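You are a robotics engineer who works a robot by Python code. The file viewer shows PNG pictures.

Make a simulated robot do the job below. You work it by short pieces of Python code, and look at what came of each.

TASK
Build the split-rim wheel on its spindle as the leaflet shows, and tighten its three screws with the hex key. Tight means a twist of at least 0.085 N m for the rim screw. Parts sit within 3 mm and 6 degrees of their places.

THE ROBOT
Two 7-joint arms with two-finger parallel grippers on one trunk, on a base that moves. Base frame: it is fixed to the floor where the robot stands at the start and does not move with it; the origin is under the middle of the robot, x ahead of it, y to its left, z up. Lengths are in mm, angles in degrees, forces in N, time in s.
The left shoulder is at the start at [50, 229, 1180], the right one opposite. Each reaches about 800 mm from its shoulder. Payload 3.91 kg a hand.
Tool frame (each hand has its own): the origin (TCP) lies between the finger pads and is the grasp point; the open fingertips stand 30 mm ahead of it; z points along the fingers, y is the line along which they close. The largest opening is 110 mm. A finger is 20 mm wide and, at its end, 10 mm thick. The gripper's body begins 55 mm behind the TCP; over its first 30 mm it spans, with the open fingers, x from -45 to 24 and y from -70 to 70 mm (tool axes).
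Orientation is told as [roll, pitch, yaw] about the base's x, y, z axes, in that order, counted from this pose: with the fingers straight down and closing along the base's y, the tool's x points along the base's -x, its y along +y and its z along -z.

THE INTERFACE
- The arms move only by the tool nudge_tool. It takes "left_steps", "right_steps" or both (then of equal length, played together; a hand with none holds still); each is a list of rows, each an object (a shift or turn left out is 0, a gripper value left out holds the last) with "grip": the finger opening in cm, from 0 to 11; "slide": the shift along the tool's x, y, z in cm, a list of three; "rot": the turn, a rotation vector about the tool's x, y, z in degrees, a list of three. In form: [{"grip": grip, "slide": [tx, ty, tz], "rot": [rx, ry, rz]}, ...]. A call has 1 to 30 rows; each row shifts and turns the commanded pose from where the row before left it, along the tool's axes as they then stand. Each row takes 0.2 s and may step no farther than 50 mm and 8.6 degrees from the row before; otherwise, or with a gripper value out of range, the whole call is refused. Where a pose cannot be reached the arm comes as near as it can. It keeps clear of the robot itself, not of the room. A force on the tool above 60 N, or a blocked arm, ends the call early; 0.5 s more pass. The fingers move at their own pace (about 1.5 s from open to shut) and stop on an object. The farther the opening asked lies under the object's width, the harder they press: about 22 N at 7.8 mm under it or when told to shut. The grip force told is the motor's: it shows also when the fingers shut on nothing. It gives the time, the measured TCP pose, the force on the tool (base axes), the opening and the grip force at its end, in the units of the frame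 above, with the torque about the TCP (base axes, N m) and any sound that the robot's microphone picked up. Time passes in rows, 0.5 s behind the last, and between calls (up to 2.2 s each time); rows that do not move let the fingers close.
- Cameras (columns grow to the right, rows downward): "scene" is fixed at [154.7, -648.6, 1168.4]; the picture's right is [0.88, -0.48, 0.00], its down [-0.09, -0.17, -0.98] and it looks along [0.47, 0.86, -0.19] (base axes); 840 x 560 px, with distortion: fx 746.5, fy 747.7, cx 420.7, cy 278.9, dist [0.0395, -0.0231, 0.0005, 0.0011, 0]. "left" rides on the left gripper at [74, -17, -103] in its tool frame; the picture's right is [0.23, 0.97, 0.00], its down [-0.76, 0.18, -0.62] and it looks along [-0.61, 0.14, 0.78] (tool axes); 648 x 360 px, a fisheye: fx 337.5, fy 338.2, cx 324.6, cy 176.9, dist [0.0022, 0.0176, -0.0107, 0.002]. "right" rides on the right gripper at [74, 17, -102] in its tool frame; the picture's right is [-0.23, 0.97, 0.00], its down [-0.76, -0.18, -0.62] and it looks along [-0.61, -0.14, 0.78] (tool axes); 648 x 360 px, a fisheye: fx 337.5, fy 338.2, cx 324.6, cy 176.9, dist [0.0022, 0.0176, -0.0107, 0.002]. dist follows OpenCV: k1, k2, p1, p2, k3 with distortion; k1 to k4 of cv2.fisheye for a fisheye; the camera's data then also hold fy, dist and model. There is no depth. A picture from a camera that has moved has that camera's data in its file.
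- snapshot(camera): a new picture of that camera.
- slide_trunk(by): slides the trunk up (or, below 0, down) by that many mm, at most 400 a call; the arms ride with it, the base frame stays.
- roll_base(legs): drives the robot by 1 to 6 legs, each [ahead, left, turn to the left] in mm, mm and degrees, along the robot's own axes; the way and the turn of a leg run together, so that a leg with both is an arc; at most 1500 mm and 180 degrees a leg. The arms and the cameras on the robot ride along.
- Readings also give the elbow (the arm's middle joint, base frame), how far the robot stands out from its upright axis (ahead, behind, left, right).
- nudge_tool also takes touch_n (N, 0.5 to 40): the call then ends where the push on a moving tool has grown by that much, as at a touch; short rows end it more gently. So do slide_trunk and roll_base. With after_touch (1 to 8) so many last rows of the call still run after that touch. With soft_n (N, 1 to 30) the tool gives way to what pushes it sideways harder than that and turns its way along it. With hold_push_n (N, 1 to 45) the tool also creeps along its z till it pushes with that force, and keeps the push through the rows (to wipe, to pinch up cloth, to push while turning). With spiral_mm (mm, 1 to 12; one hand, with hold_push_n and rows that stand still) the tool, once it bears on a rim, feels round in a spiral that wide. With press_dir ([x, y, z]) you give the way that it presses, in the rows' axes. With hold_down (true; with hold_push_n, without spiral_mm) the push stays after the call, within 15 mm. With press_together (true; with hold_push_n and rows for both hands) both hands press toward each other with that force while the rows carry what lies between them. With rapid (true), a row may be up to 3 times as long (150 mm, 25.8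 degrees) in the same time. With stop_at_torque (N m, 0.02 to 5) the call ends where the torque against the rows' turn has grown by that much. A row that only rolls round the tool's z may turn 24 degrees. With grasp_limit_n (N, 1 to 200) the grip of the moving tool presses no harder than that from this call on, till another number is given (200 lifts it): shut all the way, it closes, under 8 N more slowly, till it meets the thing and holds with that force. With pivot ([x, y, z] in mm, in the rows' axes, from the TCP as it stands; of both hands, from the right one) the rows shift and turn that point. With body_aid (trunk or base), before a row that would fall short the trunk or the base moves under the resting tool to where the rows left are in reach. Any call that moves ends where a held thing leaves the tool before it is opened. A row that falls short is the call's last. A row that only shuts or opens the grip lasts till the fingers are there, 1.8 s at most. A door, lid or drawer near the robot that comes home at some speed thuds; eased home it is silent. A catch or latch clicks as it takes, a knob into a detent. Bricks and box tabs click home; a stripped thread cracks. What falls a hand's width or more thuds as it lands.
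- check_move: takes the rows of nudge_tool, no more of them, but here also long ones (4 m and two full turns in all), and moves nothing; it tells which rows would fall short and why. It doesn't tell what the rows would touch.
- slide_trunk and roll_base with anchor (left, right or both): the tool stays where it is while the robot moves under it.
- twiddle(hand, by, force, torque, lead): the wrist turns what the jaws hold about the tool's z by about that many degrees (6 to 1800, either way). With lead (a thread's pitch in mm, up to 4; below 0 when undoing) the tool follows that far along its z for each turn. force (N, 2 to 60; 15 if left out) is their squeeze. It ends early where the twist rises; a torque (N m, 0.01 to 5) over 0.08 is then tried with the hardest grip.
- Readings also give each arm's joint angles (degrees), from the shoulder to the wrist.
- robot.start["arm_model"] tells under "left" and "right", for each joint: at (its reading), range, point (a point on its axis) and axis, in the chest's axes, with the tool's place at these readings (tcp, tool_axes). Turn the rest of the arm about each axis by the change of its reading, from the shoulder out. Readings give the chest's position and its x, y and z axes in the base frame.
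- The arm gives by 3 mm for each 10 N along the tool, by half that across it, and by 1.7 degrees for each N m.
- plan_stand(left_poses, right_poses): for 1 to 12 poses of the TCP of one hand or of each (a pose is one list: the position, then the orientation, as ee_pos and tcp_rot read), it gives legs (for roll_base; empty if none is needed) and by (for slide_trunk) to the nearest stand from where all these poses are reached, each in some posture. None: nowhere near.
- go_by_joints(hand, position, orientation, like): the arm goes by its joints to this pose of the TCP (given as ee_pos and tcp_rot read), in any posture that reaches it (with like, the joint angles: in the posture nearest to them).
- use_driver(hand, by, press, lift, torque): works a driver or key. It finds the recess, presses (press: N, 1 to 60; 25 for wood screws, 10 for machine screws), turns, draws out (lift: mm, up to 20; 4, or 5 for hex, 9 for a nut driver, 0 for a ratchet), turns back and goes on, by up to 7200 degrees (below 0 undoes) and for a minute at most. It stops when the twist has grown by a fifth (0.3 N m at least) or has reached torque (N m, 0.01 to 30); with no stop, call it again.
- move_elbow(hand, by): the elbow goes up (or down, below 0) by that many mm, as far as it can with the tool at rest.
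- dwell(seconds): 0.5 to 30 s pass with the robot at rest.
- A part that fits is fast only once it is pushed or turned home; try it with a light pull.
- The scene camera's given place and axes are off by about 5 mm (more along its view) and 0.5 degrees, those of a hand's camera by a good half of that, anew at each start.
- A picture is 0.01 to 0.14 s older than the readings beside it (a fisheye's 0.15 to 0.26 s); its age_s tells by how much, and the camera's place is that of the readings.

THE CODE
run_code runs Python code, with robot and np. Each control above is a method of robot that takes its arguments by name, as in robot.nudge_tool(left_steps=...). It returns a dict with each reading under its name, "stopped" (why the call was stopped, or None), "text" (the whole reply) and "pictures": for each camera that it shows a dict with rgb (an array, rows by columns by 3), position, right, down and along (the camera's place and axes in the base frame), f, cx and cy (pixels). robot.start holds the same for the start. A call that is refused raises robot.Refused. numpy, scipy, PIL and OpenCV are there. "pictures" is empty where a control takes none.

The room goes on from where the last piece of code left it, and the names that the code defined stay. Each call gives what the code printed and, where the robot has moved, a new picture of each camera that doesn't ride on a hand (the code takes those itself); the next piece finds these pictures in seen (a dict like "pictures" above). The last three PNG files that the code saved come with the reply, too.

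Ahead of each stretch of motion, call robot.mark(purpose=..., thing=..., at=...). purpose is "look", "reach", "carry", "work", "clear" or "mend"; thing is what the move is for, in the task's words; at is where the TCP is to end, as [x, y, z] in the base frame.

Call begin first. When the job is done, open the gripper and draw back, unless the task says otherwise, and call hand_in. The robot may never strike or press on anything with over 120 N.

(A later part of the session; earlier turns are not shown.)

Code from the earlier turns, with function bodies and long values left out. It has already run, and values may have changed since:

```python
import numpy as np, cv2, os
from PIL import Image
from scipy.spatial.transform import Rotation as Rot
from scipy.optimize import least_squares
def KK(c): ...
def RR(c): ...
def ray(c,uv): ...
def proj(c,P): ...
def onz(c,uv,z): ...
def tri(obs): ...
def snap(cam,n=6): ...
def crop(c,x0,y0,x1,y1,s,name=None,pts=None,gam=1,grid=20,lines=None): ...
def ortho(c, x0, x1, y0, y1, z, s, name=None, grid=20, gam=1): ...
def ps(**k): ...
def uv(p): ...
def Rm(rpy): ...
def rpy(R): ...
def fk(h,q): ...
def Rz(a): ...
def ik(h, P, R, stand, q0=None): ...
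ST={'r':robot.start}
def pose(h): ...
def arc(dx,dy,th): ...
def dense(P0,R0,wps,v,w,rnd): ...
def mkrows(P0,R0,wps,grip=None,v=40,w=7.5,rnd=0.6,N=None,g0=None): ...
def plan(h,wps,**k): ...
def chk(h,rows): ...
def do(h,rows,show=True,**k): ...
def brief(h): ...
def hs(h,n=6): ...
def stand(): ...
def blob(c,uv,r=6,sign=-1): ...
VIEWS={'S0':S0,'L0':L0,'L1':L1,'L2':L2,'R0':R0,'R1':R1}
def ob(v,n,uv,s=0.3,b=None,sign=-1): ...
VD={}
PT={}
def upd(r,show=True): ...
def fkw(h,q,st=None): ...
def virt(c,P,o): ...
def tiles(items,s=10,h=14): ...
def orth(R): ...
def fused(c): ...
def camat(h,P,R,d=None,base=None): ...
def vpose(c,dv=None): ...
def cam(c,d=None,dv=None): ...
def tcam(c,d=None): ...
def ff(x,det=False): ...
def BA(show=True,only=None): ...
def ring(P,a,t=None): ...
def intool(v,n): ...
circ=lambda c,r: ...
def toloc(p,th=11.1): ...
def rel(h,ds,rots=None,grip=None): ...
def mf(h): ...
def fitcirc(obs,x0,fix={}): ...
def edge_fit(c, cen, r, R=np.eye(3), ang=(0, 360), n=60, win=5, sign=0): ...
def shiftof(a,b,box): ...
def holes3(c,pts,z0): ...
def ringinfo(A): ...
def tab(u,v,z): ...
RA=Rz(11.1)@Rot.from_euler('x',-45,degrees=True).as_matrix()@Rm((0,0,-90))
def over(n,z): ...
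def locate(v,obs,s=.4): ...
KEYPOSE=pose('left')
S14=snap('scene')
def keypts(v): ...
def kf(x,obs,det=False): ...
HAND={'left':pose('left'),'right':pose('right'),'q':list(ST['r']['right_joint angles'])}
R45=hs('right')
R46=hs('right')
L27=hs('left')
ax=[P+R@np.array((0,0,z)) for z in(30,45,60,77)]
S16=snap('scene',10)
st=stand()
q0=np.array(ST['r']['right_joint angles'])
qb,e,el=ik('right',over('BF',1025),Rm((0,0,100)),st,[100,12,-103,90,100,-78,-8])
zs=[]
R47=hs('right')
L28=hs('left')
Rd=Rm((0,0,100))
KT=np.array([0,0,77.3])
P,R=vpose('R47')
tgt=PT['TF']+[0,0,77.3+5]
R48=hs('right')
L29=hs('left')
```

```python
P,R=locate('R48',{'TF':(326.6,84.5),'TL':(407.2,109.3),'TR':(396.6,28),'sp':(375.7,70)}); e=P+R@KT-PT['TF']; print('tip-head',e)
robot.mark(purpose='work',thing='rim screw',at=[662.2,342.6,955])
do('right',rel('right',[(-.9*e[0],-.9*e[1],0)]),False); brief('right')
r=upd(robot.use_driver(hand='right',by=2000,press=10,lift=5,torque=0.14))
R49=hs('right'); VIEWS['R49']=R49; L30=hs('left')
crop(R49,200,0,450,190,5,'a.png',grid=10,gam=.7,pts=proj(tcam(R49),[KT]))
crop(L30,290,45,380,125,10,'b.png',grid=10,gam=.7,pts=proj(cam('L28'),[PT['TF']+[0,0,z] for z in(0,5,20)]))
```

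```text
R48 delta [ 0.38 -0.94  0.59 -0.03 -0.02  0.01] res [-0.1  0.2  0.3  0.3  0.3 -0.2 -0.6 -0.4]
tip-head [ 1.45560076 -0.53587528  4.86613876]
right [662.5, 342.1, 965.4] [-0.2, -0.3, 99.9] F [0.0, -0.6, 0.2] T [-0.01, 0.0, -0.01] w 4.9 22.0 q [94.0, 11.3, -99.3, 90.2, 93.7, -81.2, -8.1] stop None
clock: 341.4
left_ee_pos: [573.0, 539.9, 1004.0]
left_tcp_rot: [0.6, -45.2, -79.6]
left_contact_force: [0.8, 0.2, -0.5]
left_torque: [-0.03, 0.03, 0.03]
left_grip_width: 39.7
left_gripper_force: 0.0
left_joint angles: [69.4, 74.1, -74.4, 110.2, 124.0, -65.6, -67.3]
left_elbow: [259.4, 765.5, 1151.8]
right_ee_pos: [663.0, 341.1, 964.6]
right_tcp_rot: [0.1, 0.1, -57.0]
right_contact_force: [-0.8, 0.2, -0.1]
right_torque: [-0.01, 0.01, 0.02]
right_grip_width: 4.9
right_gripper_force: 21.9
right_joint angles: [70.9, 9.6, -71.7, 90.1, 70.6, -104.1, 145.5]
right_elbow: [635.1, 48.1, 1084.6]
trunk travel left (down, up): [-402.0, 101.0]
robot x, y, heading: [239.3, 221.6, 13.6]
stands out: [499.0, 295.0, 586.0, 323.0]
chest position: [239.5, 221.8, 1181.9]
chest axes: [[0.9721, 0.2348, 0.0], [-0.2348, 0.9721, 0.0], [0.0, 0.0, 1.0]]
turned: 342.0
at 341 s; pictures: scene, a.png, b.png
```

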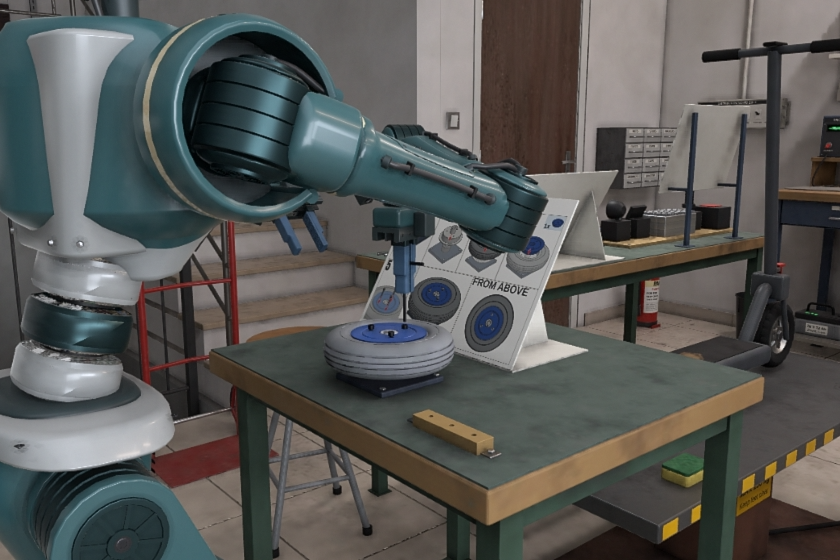

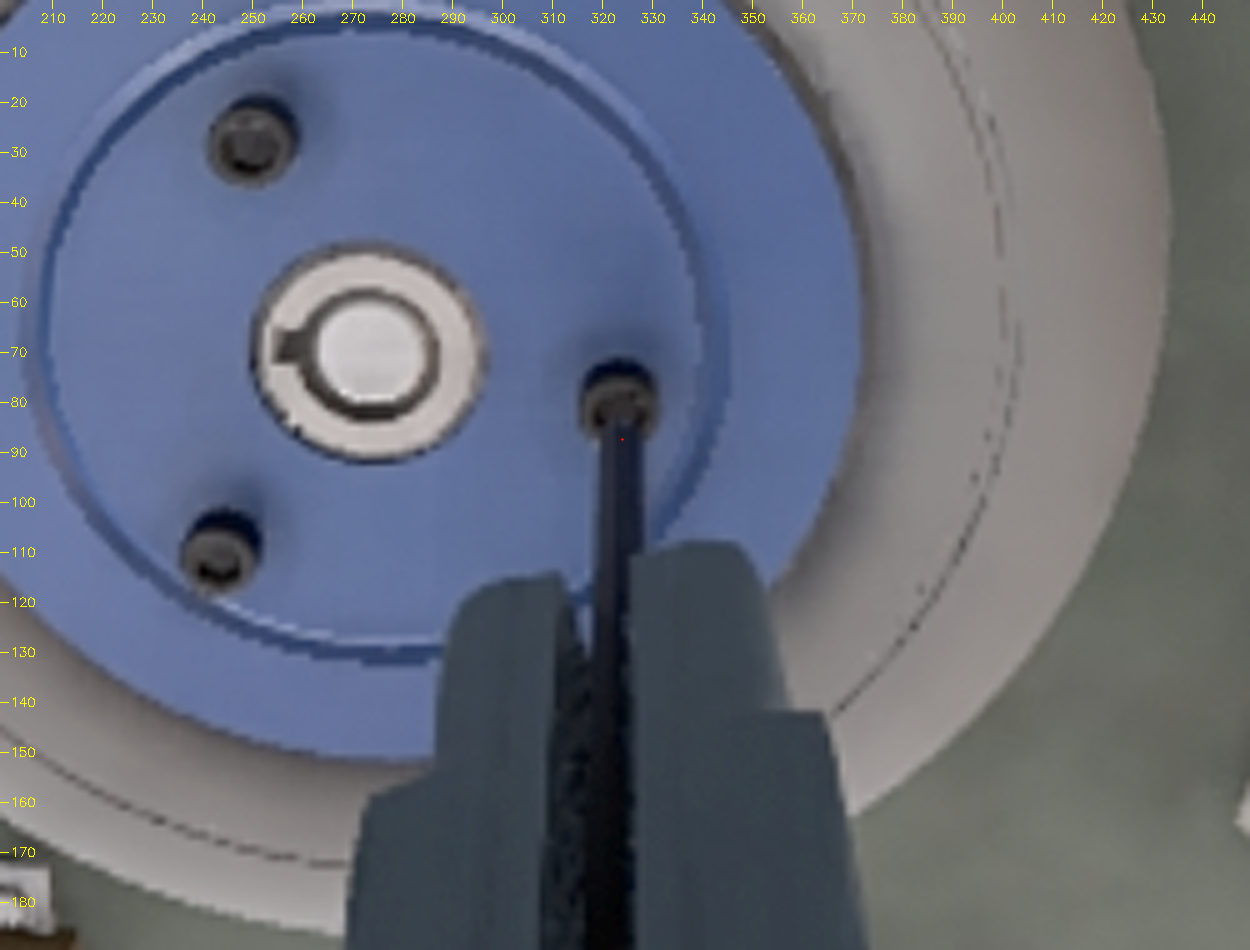

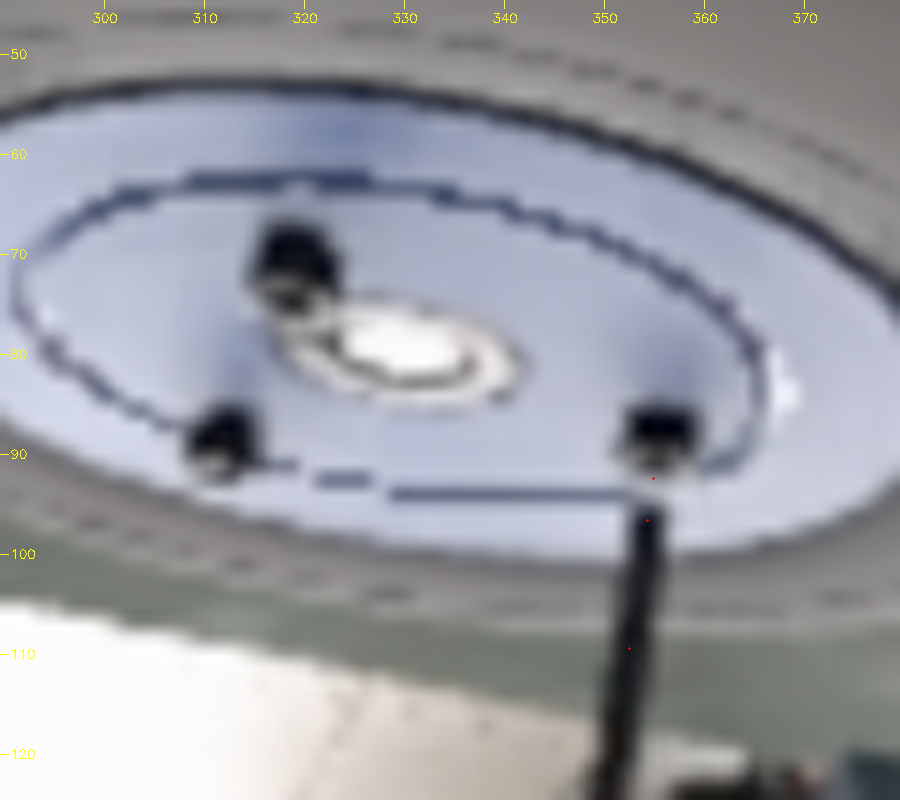

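```python
def heads(v,names,r=9):
    c=VIEWS[v]; pr=proj(cam(c),[PT[n] for n in names]); return {n:p for n,p in zip(names,pr)}
def darkc(c,p,r=11):
    return np.array(blob(c,p,r))
def tipcheck(name,tgt,save='a.png'):
    c=hs('right'); VIEWS[name]=c
    others=[n for n in('TF','TL','TR') if n!=tgt]; o={}
    pr=proj(cam(c),[PT['sp']])[0]
    # hub: bright disc
    g=c['rgb'].astype(int); m=((g[...,0]>g[...,2]-12)&(g.sum(2)>150)).astype(np.uint8); yy,xx=np.mgrid[:360,:648]
    for n in others:
        q=PT[n]-[0,0,2.3]; p=proj(cam(c),[q])[0]
        if 12<p[1]<200 and not(288<p[0]<362 and p[1]>95 or p[1]>135 and 262<p[0]<375):
            PT[n+'m']=q; o[n+'m']=blob(c,p,12)
    if o: P,R=locate(name,o,.7)
    else: P,R=vpose(name)
    e=P+R@KT-PT[tgt]; print('tip-head',e.round(2),'lean',rpy(R).round(1))
    crop(c,220,0,430,150,5,save,grid=10,gam=.7,pts=np.r_[proj(cam(name),[PT[n] for n in('TF','TL','TR','sp')]),proj(tcam(c),[KT])])
    return e
PT['TF'][2]-=342/360*.8
upd(robot.move_elbow(hand='right',by=130),False); brief('right'); print(ST['r']['right_elbow'])
e=tipcheck('R50','TF')
```

```text
right [663.0, 340.0, 965.8] [0.2, 0.1, -57.0] F [0.0, 0.1, 0.2] T [0.02, 0.03, 0.01] w 4.9 22.3 q [97.5, 10.8, -103.8, 90.2, 97.4, -77.5, 148.3] stop None
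[650.2, 46.7, 1217.4]
R50 delta [-0.81  0.48 -0.18  0.02  0.02 -0.01] res [-0.2 -0.1 -0.1 -0.3]
tip-head [-0.08 -1.3   5.3 ] lean [  0.2   0.1 -56.9]
at 343 s; pictures: scene, a.png
```

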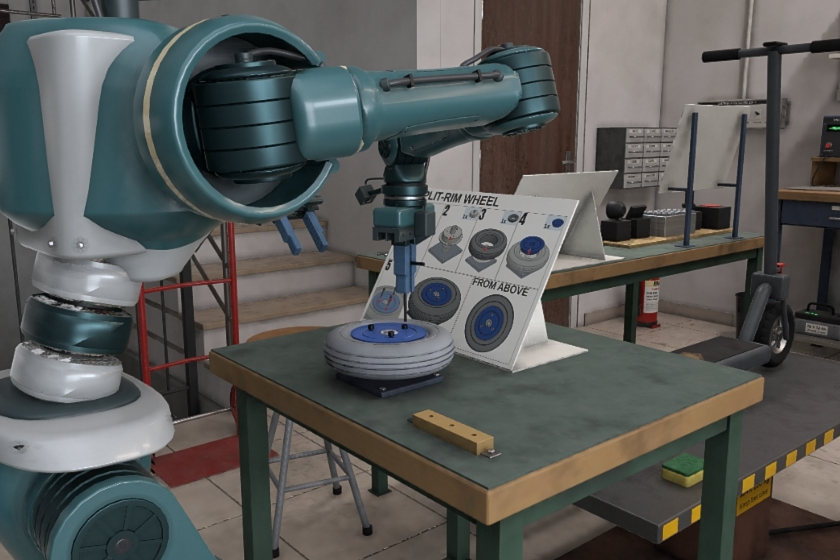

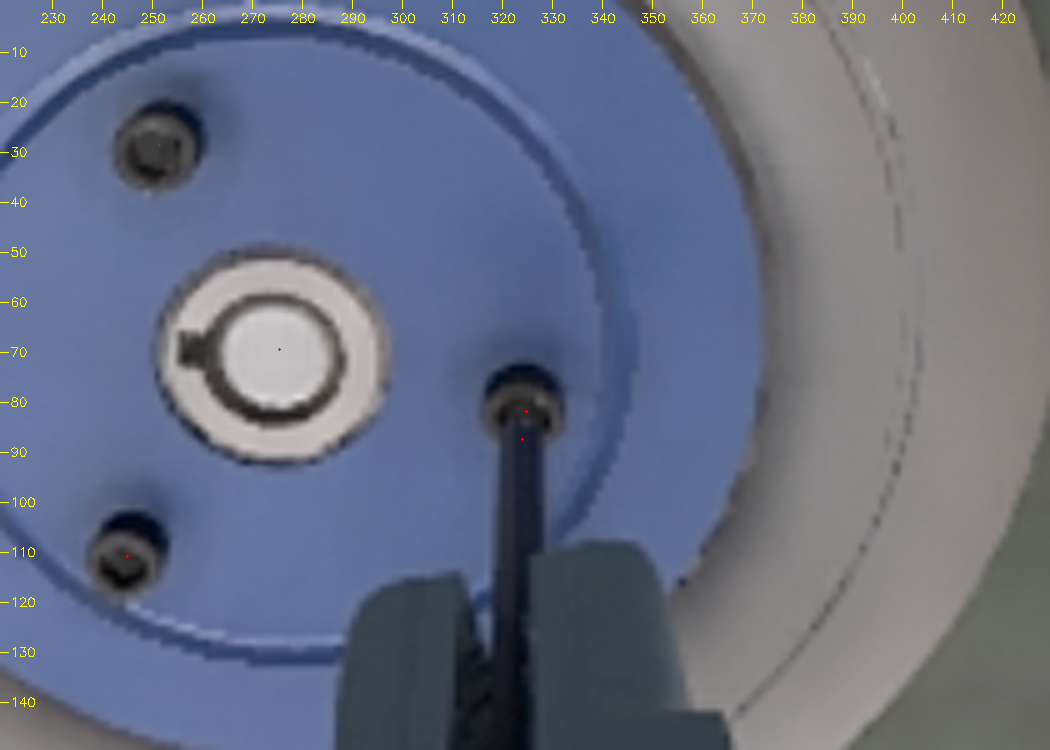

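```python
def drive(tgt,by=2000,torque=.14):
    t0=ST['r']['clock']
    r=upd(robot.use_driver(hand='right',by=by,press=10,lift=5,torque=torque),False); brief('right')
    ls=r['text'].split('\n'); i=[k for k,l in enumerate(ls) if l.startswith('chest axes')][0]
    print('dt',round(r['clock']-t0,1),'elbow',r['right_elbow'],ls[i+1:],[l for l in ls if 'sound' in l])
    PT[tgt][2]-=r.get('turned',0)/360*.8
    return r
do('right',rel('right',[(0,1.2,0)]),False)
r=drive('TF')
e=tipcheck('R51','TF'); L31=hs('left')
crop(L31,290,45,380,125,9,'b.png',grid=10,gam=.7,pts=proj(cam('L28'),[PT['TF']+[0,0,z] for z in(0,5,20)]))
```

```text
right [660.5, 341.8, 954.9] [-0.6, 0.0, 111.7] F [0.0, -1.2, 0.8] T [-0.05, 0.0, 0.01] w 4.9 21.8 q [79.9, 11.6, -85.2, 90.2, 79.5, -92.7, -20.2] stop the twist has grown
dt 48.1 elbow [645.1, 39.7, 1134.1] ['turned: 4.0', 'stopped: the twist has grown'] []
R51 delta [ 0.5  -1.6  -0.57 -0.03 -0.02  0.09] res [ 1.3  0.1 -1.2 -0.8]
tip-head [ 0.3  -0.63 -4.88] lean [ -0.6   0.  111.8]
at 391 s; pictures: scene, a.png, b.png
```

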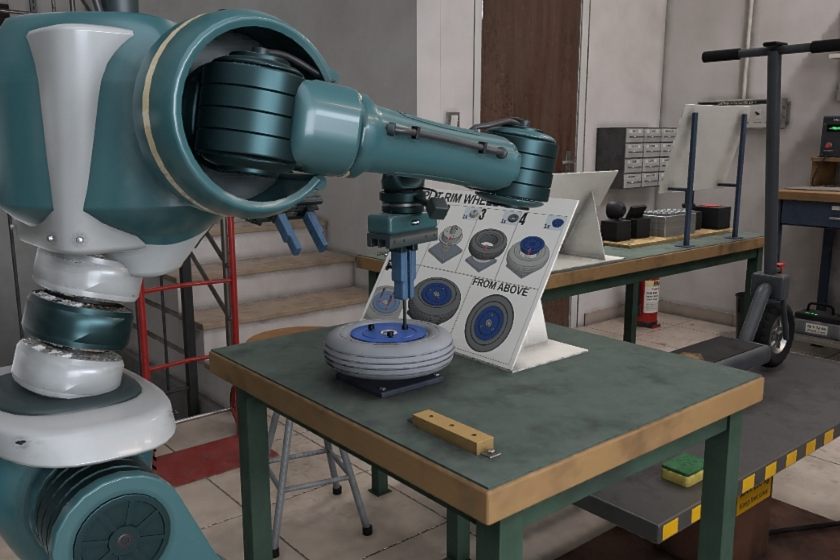

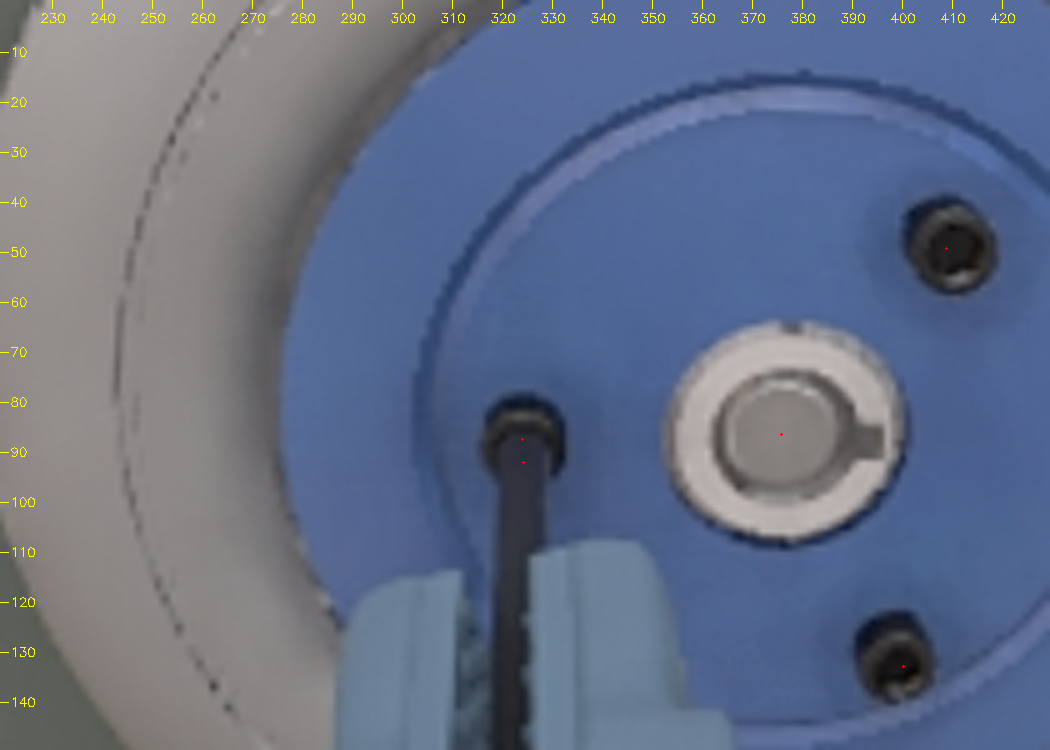

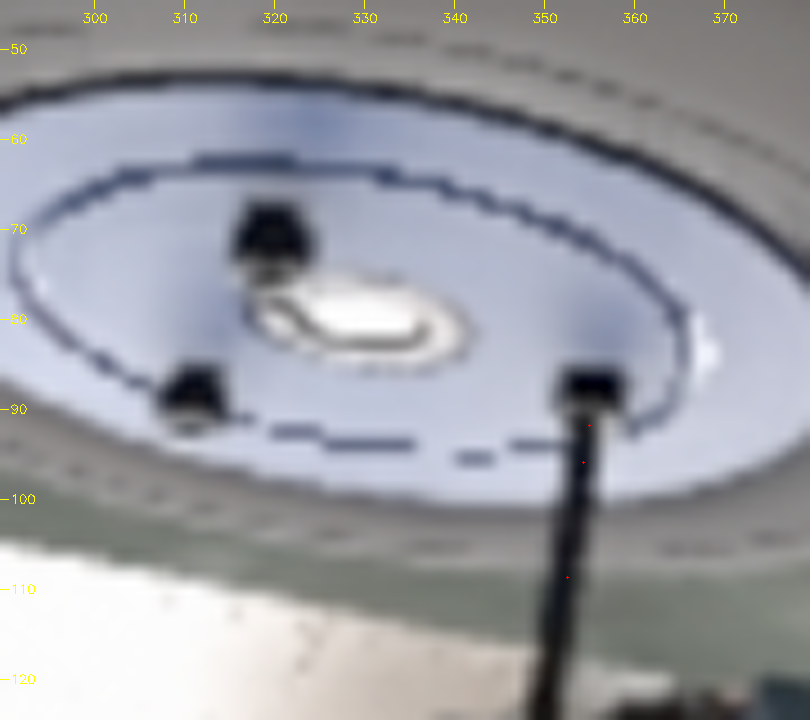

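```python
S17=snap('scene',16); L31=hs('left',16); R51=hs('right',12)
def cyl(n,z0,z1,r=4.4):
    t_=np.linspace(0,2*np.pi,24); c_=PT['B'+n]
    return np.r_[np.c_[c_[0]+r*np.cos(t_),c_[1]+r*np.sin(t_),np.full(24,c_[2]+z0)],np.c_[c_[0]+r*np.cos(t_),c_[1]+r*np.sin(t_),np.full(24,c_[2]+z1)]]
pts=np.r_[cyl('F',0,5),cyl('L',0,5),cyl('R',0,5)]
a=crop(S17,360,315,415,345,24,None,grid=5,gam=.6,pts=proj(cam('S0'),pts)); b=crop(S14,360,315,415,345,24,None,grid=5,gam=.6,pts=proj(cam('S0'),pts))
Image.fromarray(np.vstack([b,a])).save('a.png')
Image.fromarray(np.hstack([crop(c,343,78,367,102,18,None,grid=5,gam=.6,pts=proj(cam('L28'),pts)) for c in (L28,L30,L31)])).save('b.png')
crop(R51,305,70,345,110,20,'c.png',grid=5,gam=.5)
```

```text
at 391 s; pictures: a.png, b.png, c.png
```

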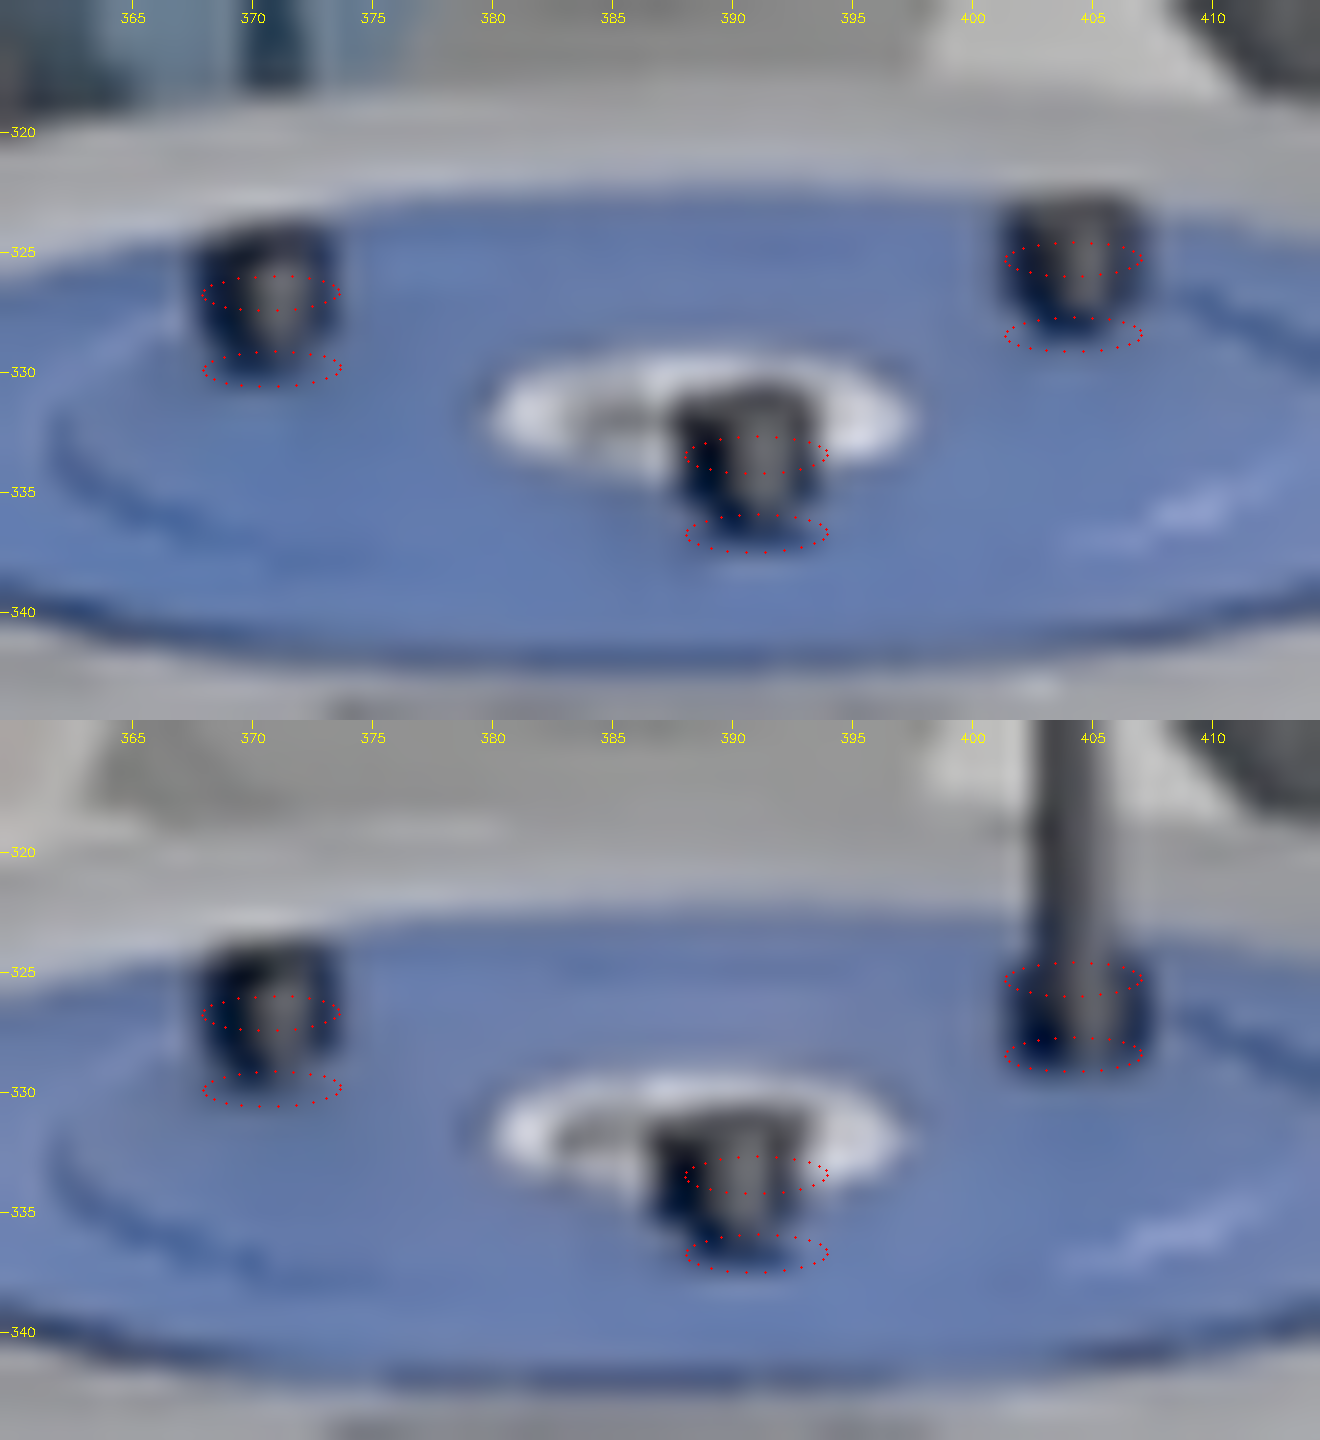

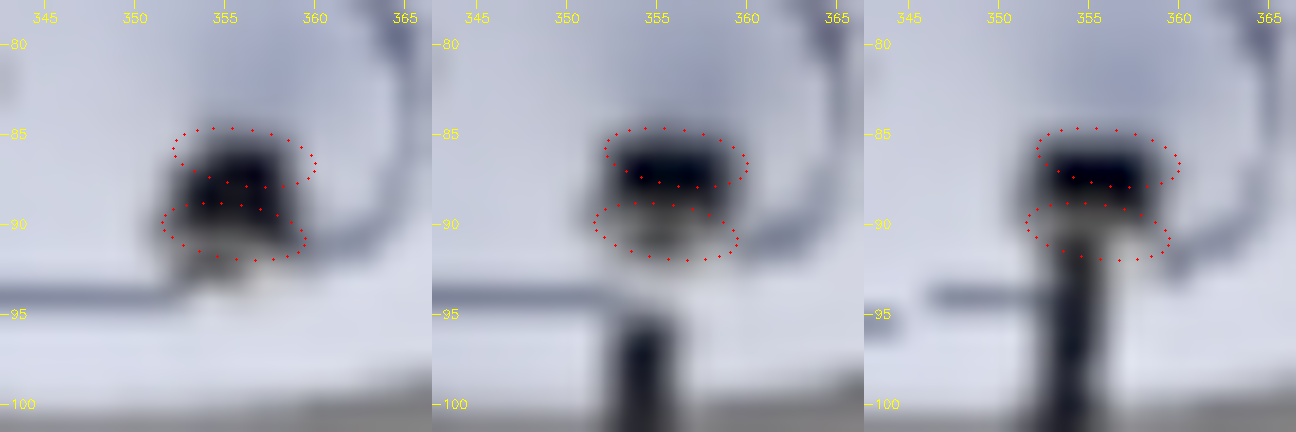

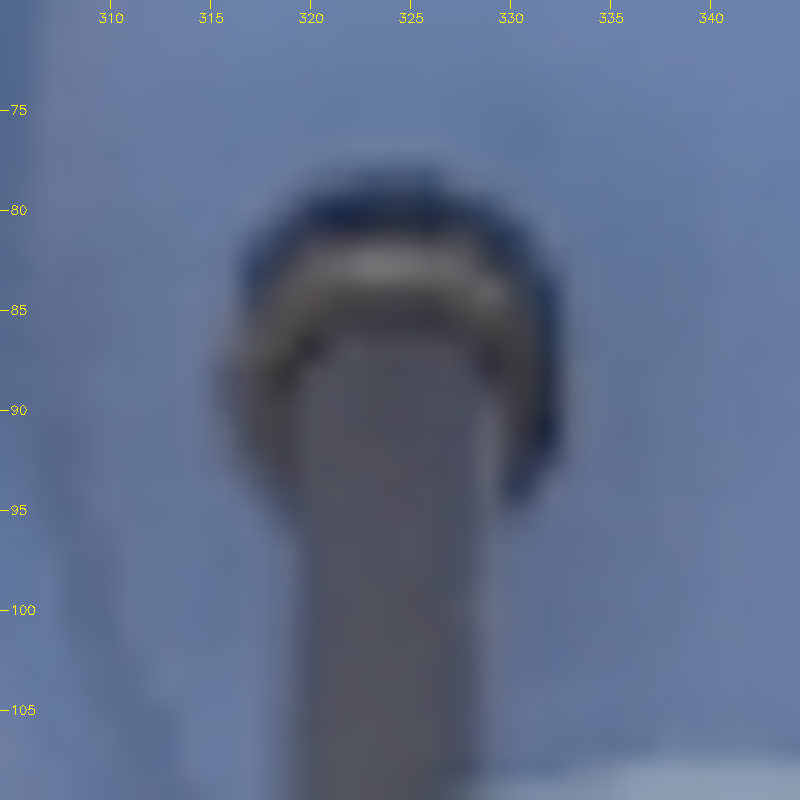

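```python
PT['TF']=PT['BF']+[0,0,5.]
y0=ST['r']['right_tcp_rot'][2]
r=do('right',[{'rot':[0,0,1.2]}]*20,False,stop_at_torque=0.12); brief('right'); print(r['text'].split('\n')[-2:], 'turned',y0-r['right_tcp_rot'][2])
```

```text
right [660.9, 341.9, 954.9] [-0.5, 0.0, 109.4] F [-0.5, -0.5, -0.6] T [-0.01, 0.06, 0.09] w 4.5 22.2 q [79.7, 11.6, -84.9, 90.0, 79.4, -92.8, -18.1] stop stopped in row 3 (right hand): the torque grew by the amount asked; the commanded pose is now the measured one
['chest axes: [[0.972, 0.2348, 0.0], [-0.2348, 0.972, 0.0001], [0.0, -0.0001, 1.0]]', 'stopped in row 3 (right hand): the torque grew by the amount asked; the commanded pose is now the measured one'] turned 2.299999999999997
at 393 s; pictures: scene
```

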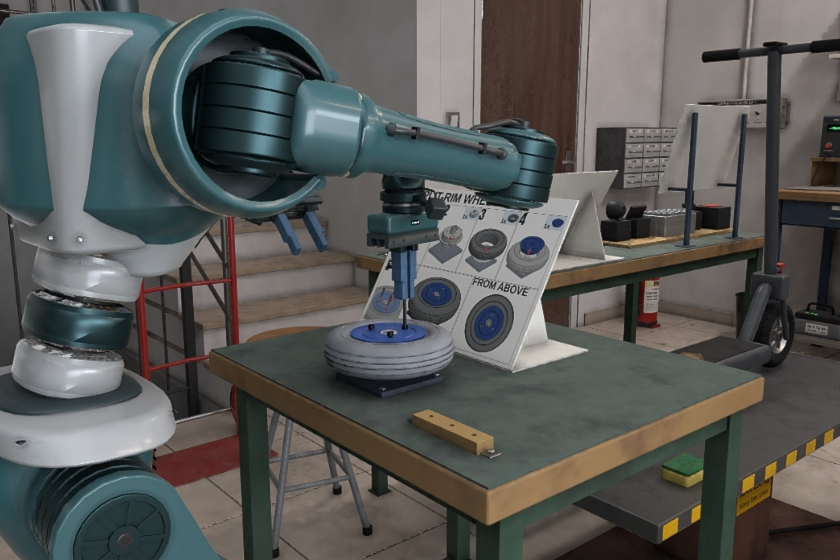

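```python
import inspect
print(PT)
print(HAND)
print(KEYPOSE)
print(brief('right'))
```

```text
{'b1': array([1038.27706748,  232.94885553,  822.77126709]), 'b2': array([1086.89807714,  214.64769653,  822.78718555]), 'b3': array([1046.66794494,  181.75585311,  822.76466811]), 'bfr': array([693.29376873, 297.11711045, 811.14654854]), 'bnl': array([572.76576713, 378.13538567, 811.14754091]), 'bnr': array([592.77122853, 277.44282153, 811.14329302]), 'cor': array([568.45969079, -31.71677852, 795.12265713]), 'ks': array([748.64363448, 500.79582303, 802.05625656]), 'kt': array([692.92822731, 581.53200692, 802.04071684]), 's3': array([611.00997266,  63.22900976, 834.14613888]), 'sp': array([632.94318048, 337.58853949, 874.37966193]), 'w1': array([547.15825443, 555.75399281, 823.0851994 ]), 'w2': array([592.56727236, 530.67365122, 823.10278979]), 'w3': array([591.66363723, 582.52820823, 823.07765554]), 'wt': array([577.1013879 , 556.24088279, 845.98039874]), 'bfl': array([673.19354674, 397.50545608, 811.15022767]), 'x1': array([556.06693603, 524.90503633, 823.06242443]), 'x2': array([591.59488901, 487.15220842, 823.03172233]), 'x3': array([606.50934042, 536.88012945, 823.02533167]), 'xt': array([584.7718895 , 516.34031835, 845.988357  ]), 'col': array([632.88037284, 337.57513319, 827.07844443]), 'hF': array([662.43111719, 343.46197947, 852.29064495]), 'hL': array([613.58543579, 360.92474805, 852.33127859]), 'hR': array([622.97210256, 309.80414916, 852.29516264]), 'bc': array([1057.28501099,  209.7873858 ,  822.77645959]), 'BF': array([662.44191574, 343.02022327, 875.89743821]), 'BL': array([613.53977728, 360.38051325, 875.87651896]), 'BR': array([622.87958536, 309.24249276, 875.92919569]), 'f1': array([595.47122416, 141.4731329 , 814.67356844]), 'f2': array([603.29229713, 102.31438274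, 814.70796021]), 'f3': array([611.11434757,  63.02170214, 814.66199068]), 's1': array([595.58041769, 141.40224611, 834.17625147]), 's2': array([603.34046425, 102.61298299, 834.15587012]), 'TF': array([662.44191574, 343.02022327, 880.89743821]), 'TL': array([613.61427094, 360.37565906, 883.70924875]), 'TR': array([622.47273564, 309.42139033, 883.3402363 ]), 'TLm': array([613.61427094, 360.37565906, 881.40924875]), 'TRm': array([622.47273564, 309.42139033, 881.0402363 ])}
{'left': (array([585.6, 493.1, 955.8]), array([[-0.12719997,  0.9821762 ,  0.13838383],
       [ 0.69305811,  0.18781765, -0.69598491],
       [-0.70957074,  0.00737878, -0.70459557]])), 'right': (array([596.6, 434.9, 976.7]), array([[-0.98325341, -0.13007344, -0.12764651],
       [-0.18223525,  0.69504131,  0.69549112],
       [-0.00174533,  0.7071057 , -0.7071057 ]])), 'q': [53.2, 12.4, -61.9, 103.6, 65.5, -69.2, 78.2]}
(array([699.1, 560.6, 830. ]), array([[-0.2554442 ,  0.96680547, -0.00595391],
       [ 0.9668175 ,  0.25545993,  0.00203729],
       [ 0.00349065, -0.00523593, -0.9999802 ]]))
right [660.9, 341.9, 954.9] [-0.5, 0.0, 109.4] F [-0.5, -0.5, -0.6] T [-0.01, 0.06, 0.09] w 4.5 22.2 q [79.7, 11.6, -84.9, 90.0, 79.4, -92.8, -18.1] stop stopped in row 3 (right hand): the torque grew by the amount asked; the commanded pose is now the measured one
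None
at 393 s; pictures: none, as the robot has not moved
```

```python
robot.mark(purpose='reach',thing='rim screw',at=[613.6,360.4,966])
rows=rel('right',[[0,0,0],[0,0,4],[0,0,9]],rots=[[0,0,1.8],None,None])
r=do('right',rows,False,touch_n=10); brief('right')
if r['stopped'] is None:
    Pt=np.array([PT['TL'][0],PT['TL'][1],PT['TL'][2]+5.5])-Rd@KT
    print(Pt,KT,rpy(Rd))
    rows=plan('right',[(Pt,Rd)],v=18)
    r=do('right',rows,False); brief('right'); print(r['right_elbow'])
    e=tipcheck('R40','TL')
```

```text
right [661.6, 343.1, 968.7] [-0.5, 0.2, 110.8] F [-0.1, -0.7, -0.3] T [-0.04, -0.03, -0.03] w 4.4 22.0 q [80.9, 11.6, -84.0, 90.1, 80.6, -94.0, -19.6] stop None
[613.61427094 360.37565906 966.50924875] [ 0.   0.  77.3] [  0.   0. 100.]
right [613.2, 359.3, 966.4] [0.1, -0.3, 100.4] F [0.4, -0.1, -0.3] T [0.01, -0.02, -0.02] w 4.4 22.3 q [79.1, 8.1, -83.7, 95.1, 79.9, -95.3, -1.0] stop None
[644.1, 60.9, 1128.7]
R40 delta [ 0.23  0.68  0.29  0.02 -0.01  0.01] res [-0.1  0.3]
tip-head [0.47 0.18 5.42] lean [  0.2  -0.3 100.4]
at 395 s; pictures: scene, a.png
```

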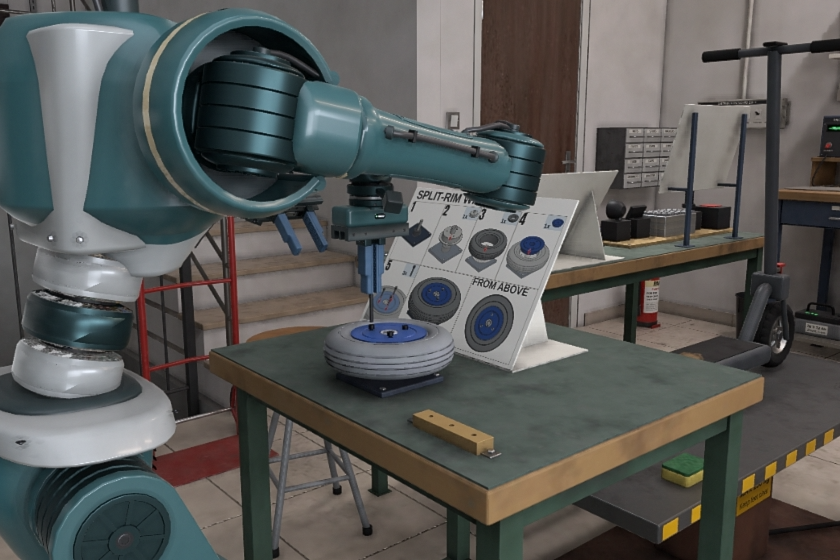

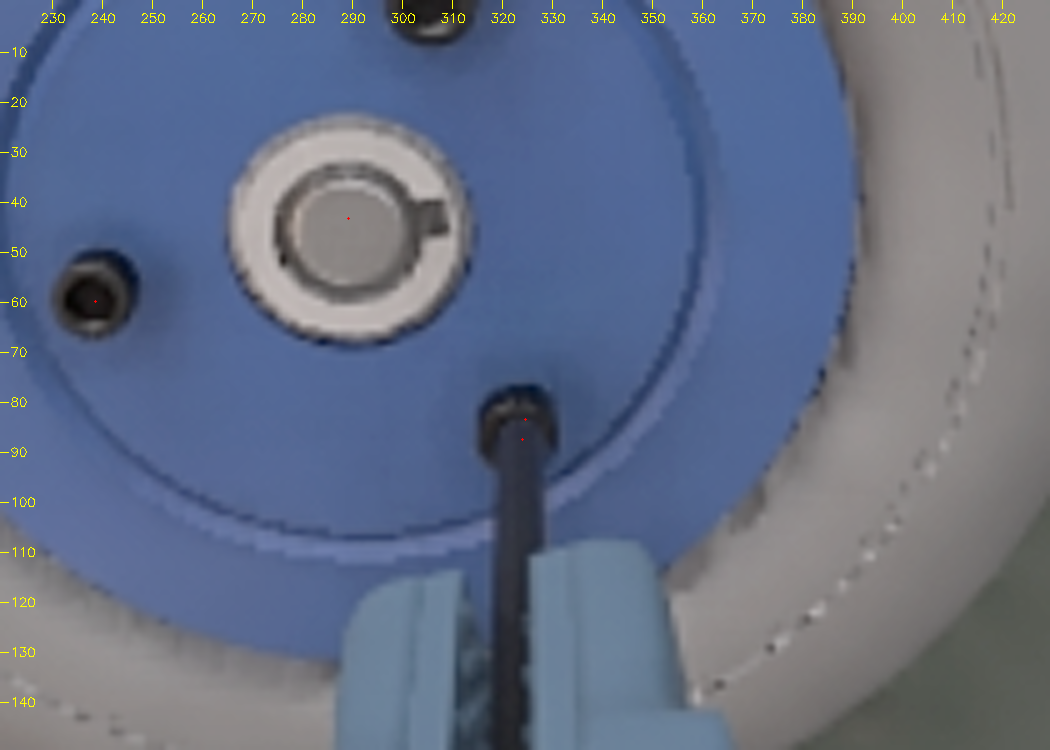

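```python
c=snap('scene',8); VIEWS['S40']=c
P,R=vpose('R40')
crop(c,350,295,420,350,14,'b.png',grid=10,gam=.7,pts=proj(cam('S40'),[P+R@KT,PT['TL'],PT['TR'],PT['TF']]))
crop(VIEWS['R40'],300,60,350,110,18,'a.png',grid=10,gam=.5)
```

```text
at 395 s; pictures: b.png, a.png
```

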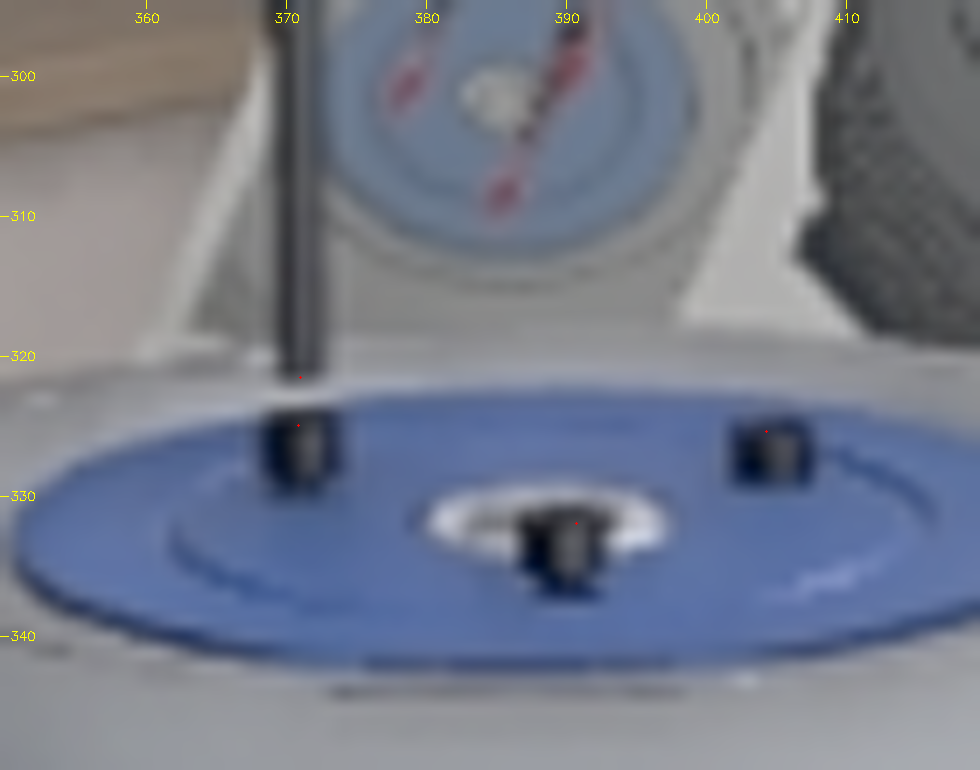

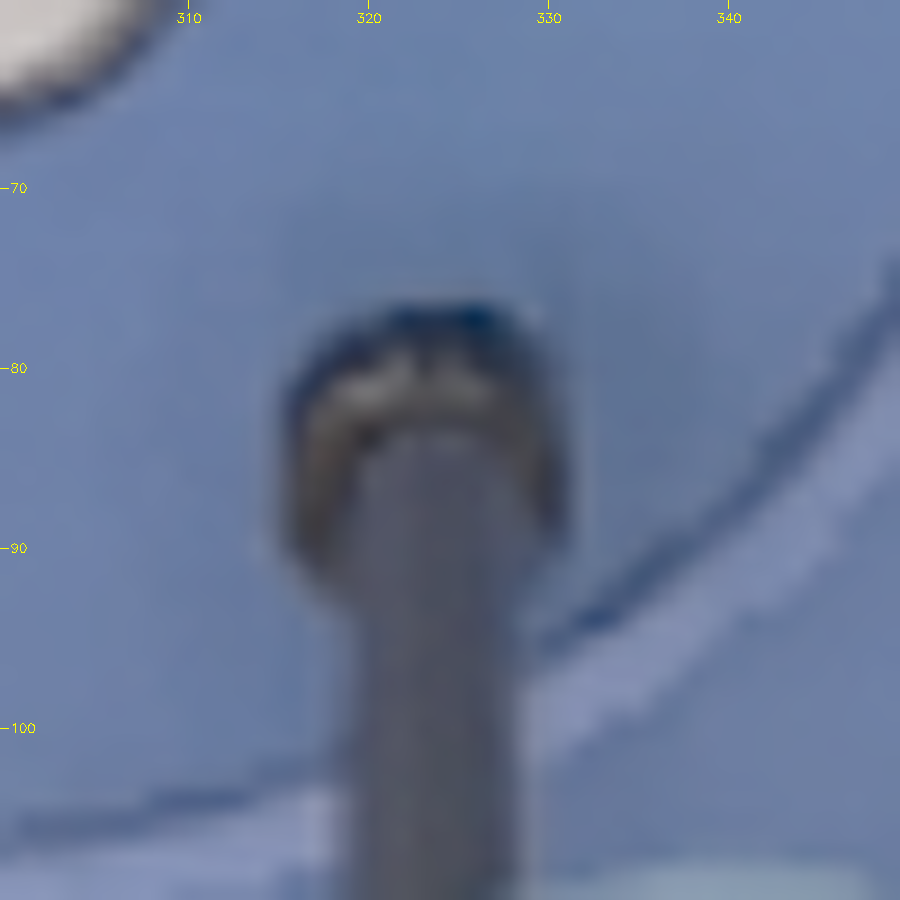

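```python
crop(VIEWS['R40'],220,0,340,100,9,'a.png',grid=10,gam=.7)
cl=hs('left'); VIEWS['L40']=cl
print(pose('left'), VD.get('L28'), VIEWS['L28']['tcp'])
crop(cl,290,45,380,125,11,'b.png',grid=10,gam=.7,pts=proj(cam('L28'),[PT['TL'],PT['TR'],PT['TF'],PT['sp'],P+R@KT]))
```

```text
(array([ 573.1,  539.8, 1003.9]), array([[-0.12719997,  0.9821762 ,  0.13838383],
       [ 0.69305811,  0.18781765, -0.69598491],
       [-0.70957074,  0.00737878, -0.70459557]])) [ 0.21479297  0.10357095 -0.21891907  0.02596476 -0.00336076  0.01213867] [ 573.1  540.  1003.7]
at 395 s; pictures: a.png, b.png
```

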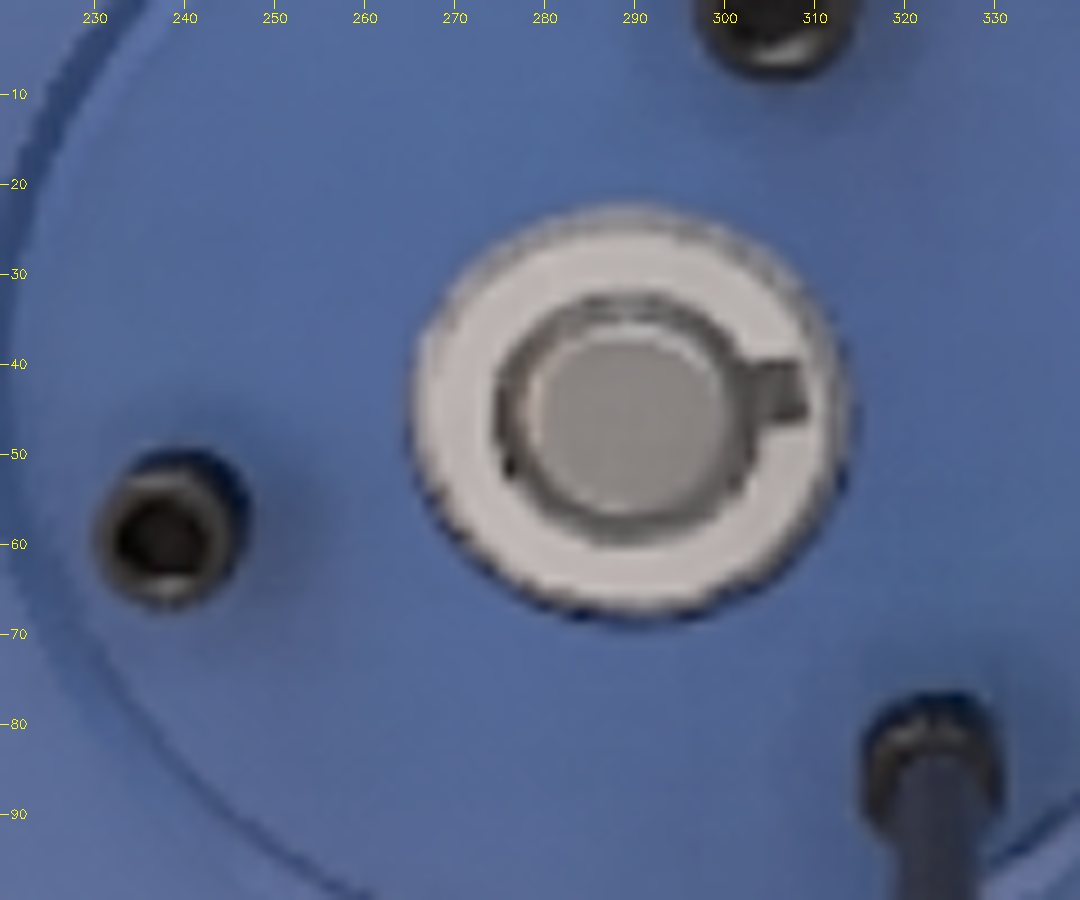

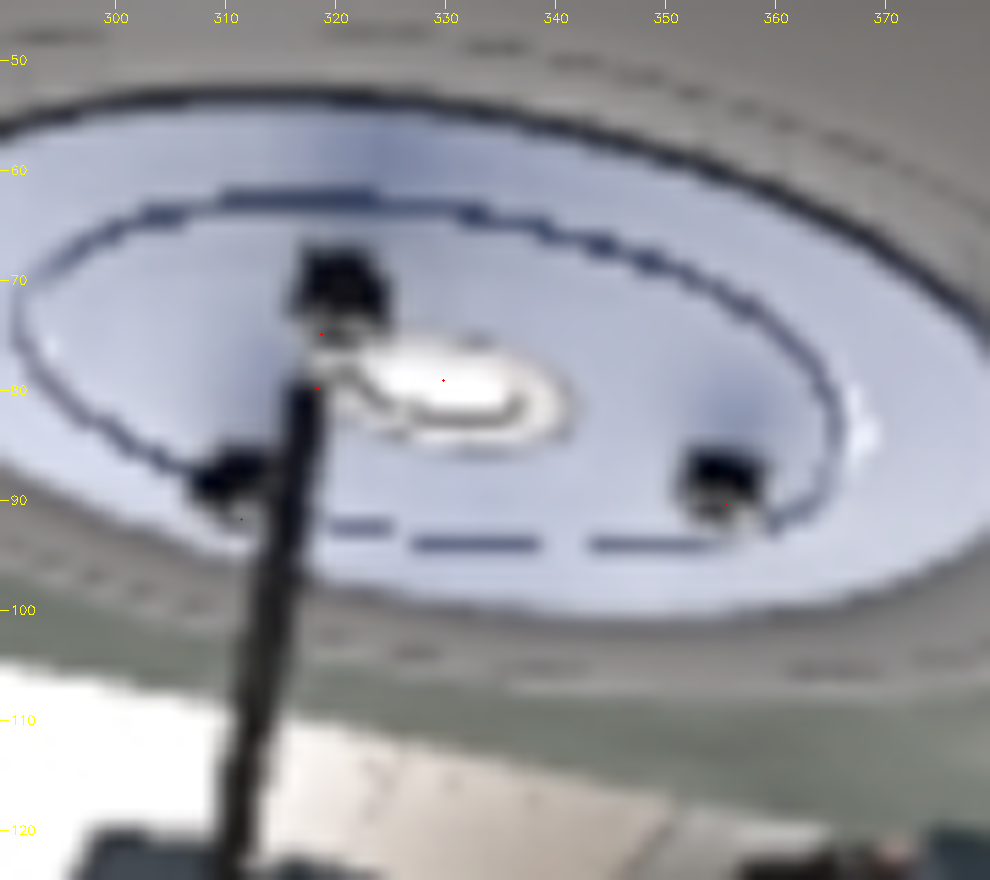

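```python
OBS={'R40':{'sp':(289.2,46.3),'TF':(237.6,59.4),'TL':(323,86.3),'TR':(305.3,0.5),'tip':(323.6,87.3)},
 'L28':{'TL':(320.2,74.7),'TF':(354.6,90.0),'TR':(310.3,91.3),'tip':(317.3,79.8)},
 'S40':{'TL':(371.0,324.9),'TR':(389.7,331.9),'TF':(404.7,325.3),'tip':(371.0,321.5)}}
def fit_heads(OBS,rv):
    names=['TF','TL','TR']
    def pts(x):
        Rz=Rot.from_euler('z',x[0],degrees=True).as_matrix(); o={'sp':PT['sp']}
        for i,n in enumerate(names): o[n]=PT['sp']+Rz@(PT[n]-PT['sp'])+[x[1],x[2],0]+x[3+3*i:6+3*i]
        P,R=vpose(rv,x[12:18]); o['tip']=P+R@(KT+x[18:21]); return o
    def f(x):
        o=pts(x); res=[]
        for v,ob_ in OBS.items():
            c=cam(VIEWS[v],dv=x[12:18]) if v==rv else cam(v)
            res.append(((proj(c,[o[n] for n in ob_])-np.array(list(ob_.values())))/(.3 if v[0]=='S' else .6)).ravel())
        return np.r_[np.concatenate(res),x[0]/5,x[1:3]/.5,x[3:12]/.35,x[12:18]/np.array([.8,.8,.8,.15,.15,.15]),x[18:21]/.6]
    r=least_squares(f,np.zeros(21)); o=pts(r.x); print('rot',r.x[0].round(1),'shift',r.x[1:3].round(2),'hand',r.x[12:18].round(2),'dKT',r.x[18:].round(2),'rms',np.sqrt(np.mean(r.fun**2)).round(2))
    for n in o: print(n,o[n].round(1))
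    return o,r.x
o,x=fit_heads(OBS,'R40'); print('tip-TL',(o['tip']-o['TL']).round(2))
```

```text
rot -2.6 shift [-0.16 -0.1 ] hand [-0.12 -0.67  0.22 -0.04 -0.    0.  ] dKT [-0.    0.03 -0.05] rms 0.46
sp [632.9 337.6 874.4]
TF [662.5 341.5 880.9]
TL [614.4 361.  883.6]
TR [621.1 310.  883.4]
tip [613.7 359.1 889.1]
tip-TL [-0.73 -1.92  5.56]
at 395 s; pictures: none, as the robot has not moved
```

```python
for n in ('TF','TL','TR'):
    PT[n]=o[n].copy(); PT['B'+n[1]][:2]=o[n][:2]
robot.mark(purpose='work',thing='rim screw',at=[614.4,361.0,955])
r=do('right',rel('right',[[0.7,1.9,-0.3]]),False); brief('right')
c=hs('right'); VIEWS['R41']=c
crop(c,220,0,340,100,9,'a.png',grid=10,gam=.7)
c=snap('scene',6); crop(c,350,295,420,350,10,'b.png',grid=10,gam=.7)
cl=hs('left'); crop(cl,290,45,380,125,8,'c.png',grid=10,gam=.7,pts=proj(cam('L28'),[PT['TL'],PT['TR'],PT['TF'],PT['TL']+[0,0,5.3]]))
```

```text
right [614.3, 361.3, 965.7] [0.1, -0.3, 100.4] F [-0.3, 0.5, 0.0] T [0.01, 0.01, 0.01] w 4.4 21.7 q [79.2, 7.8, -83.7, 94.5, 79.9, -95.3, -1.2] stop None
at 396 s; pictures: scene, a.png, b.png, c.png
```

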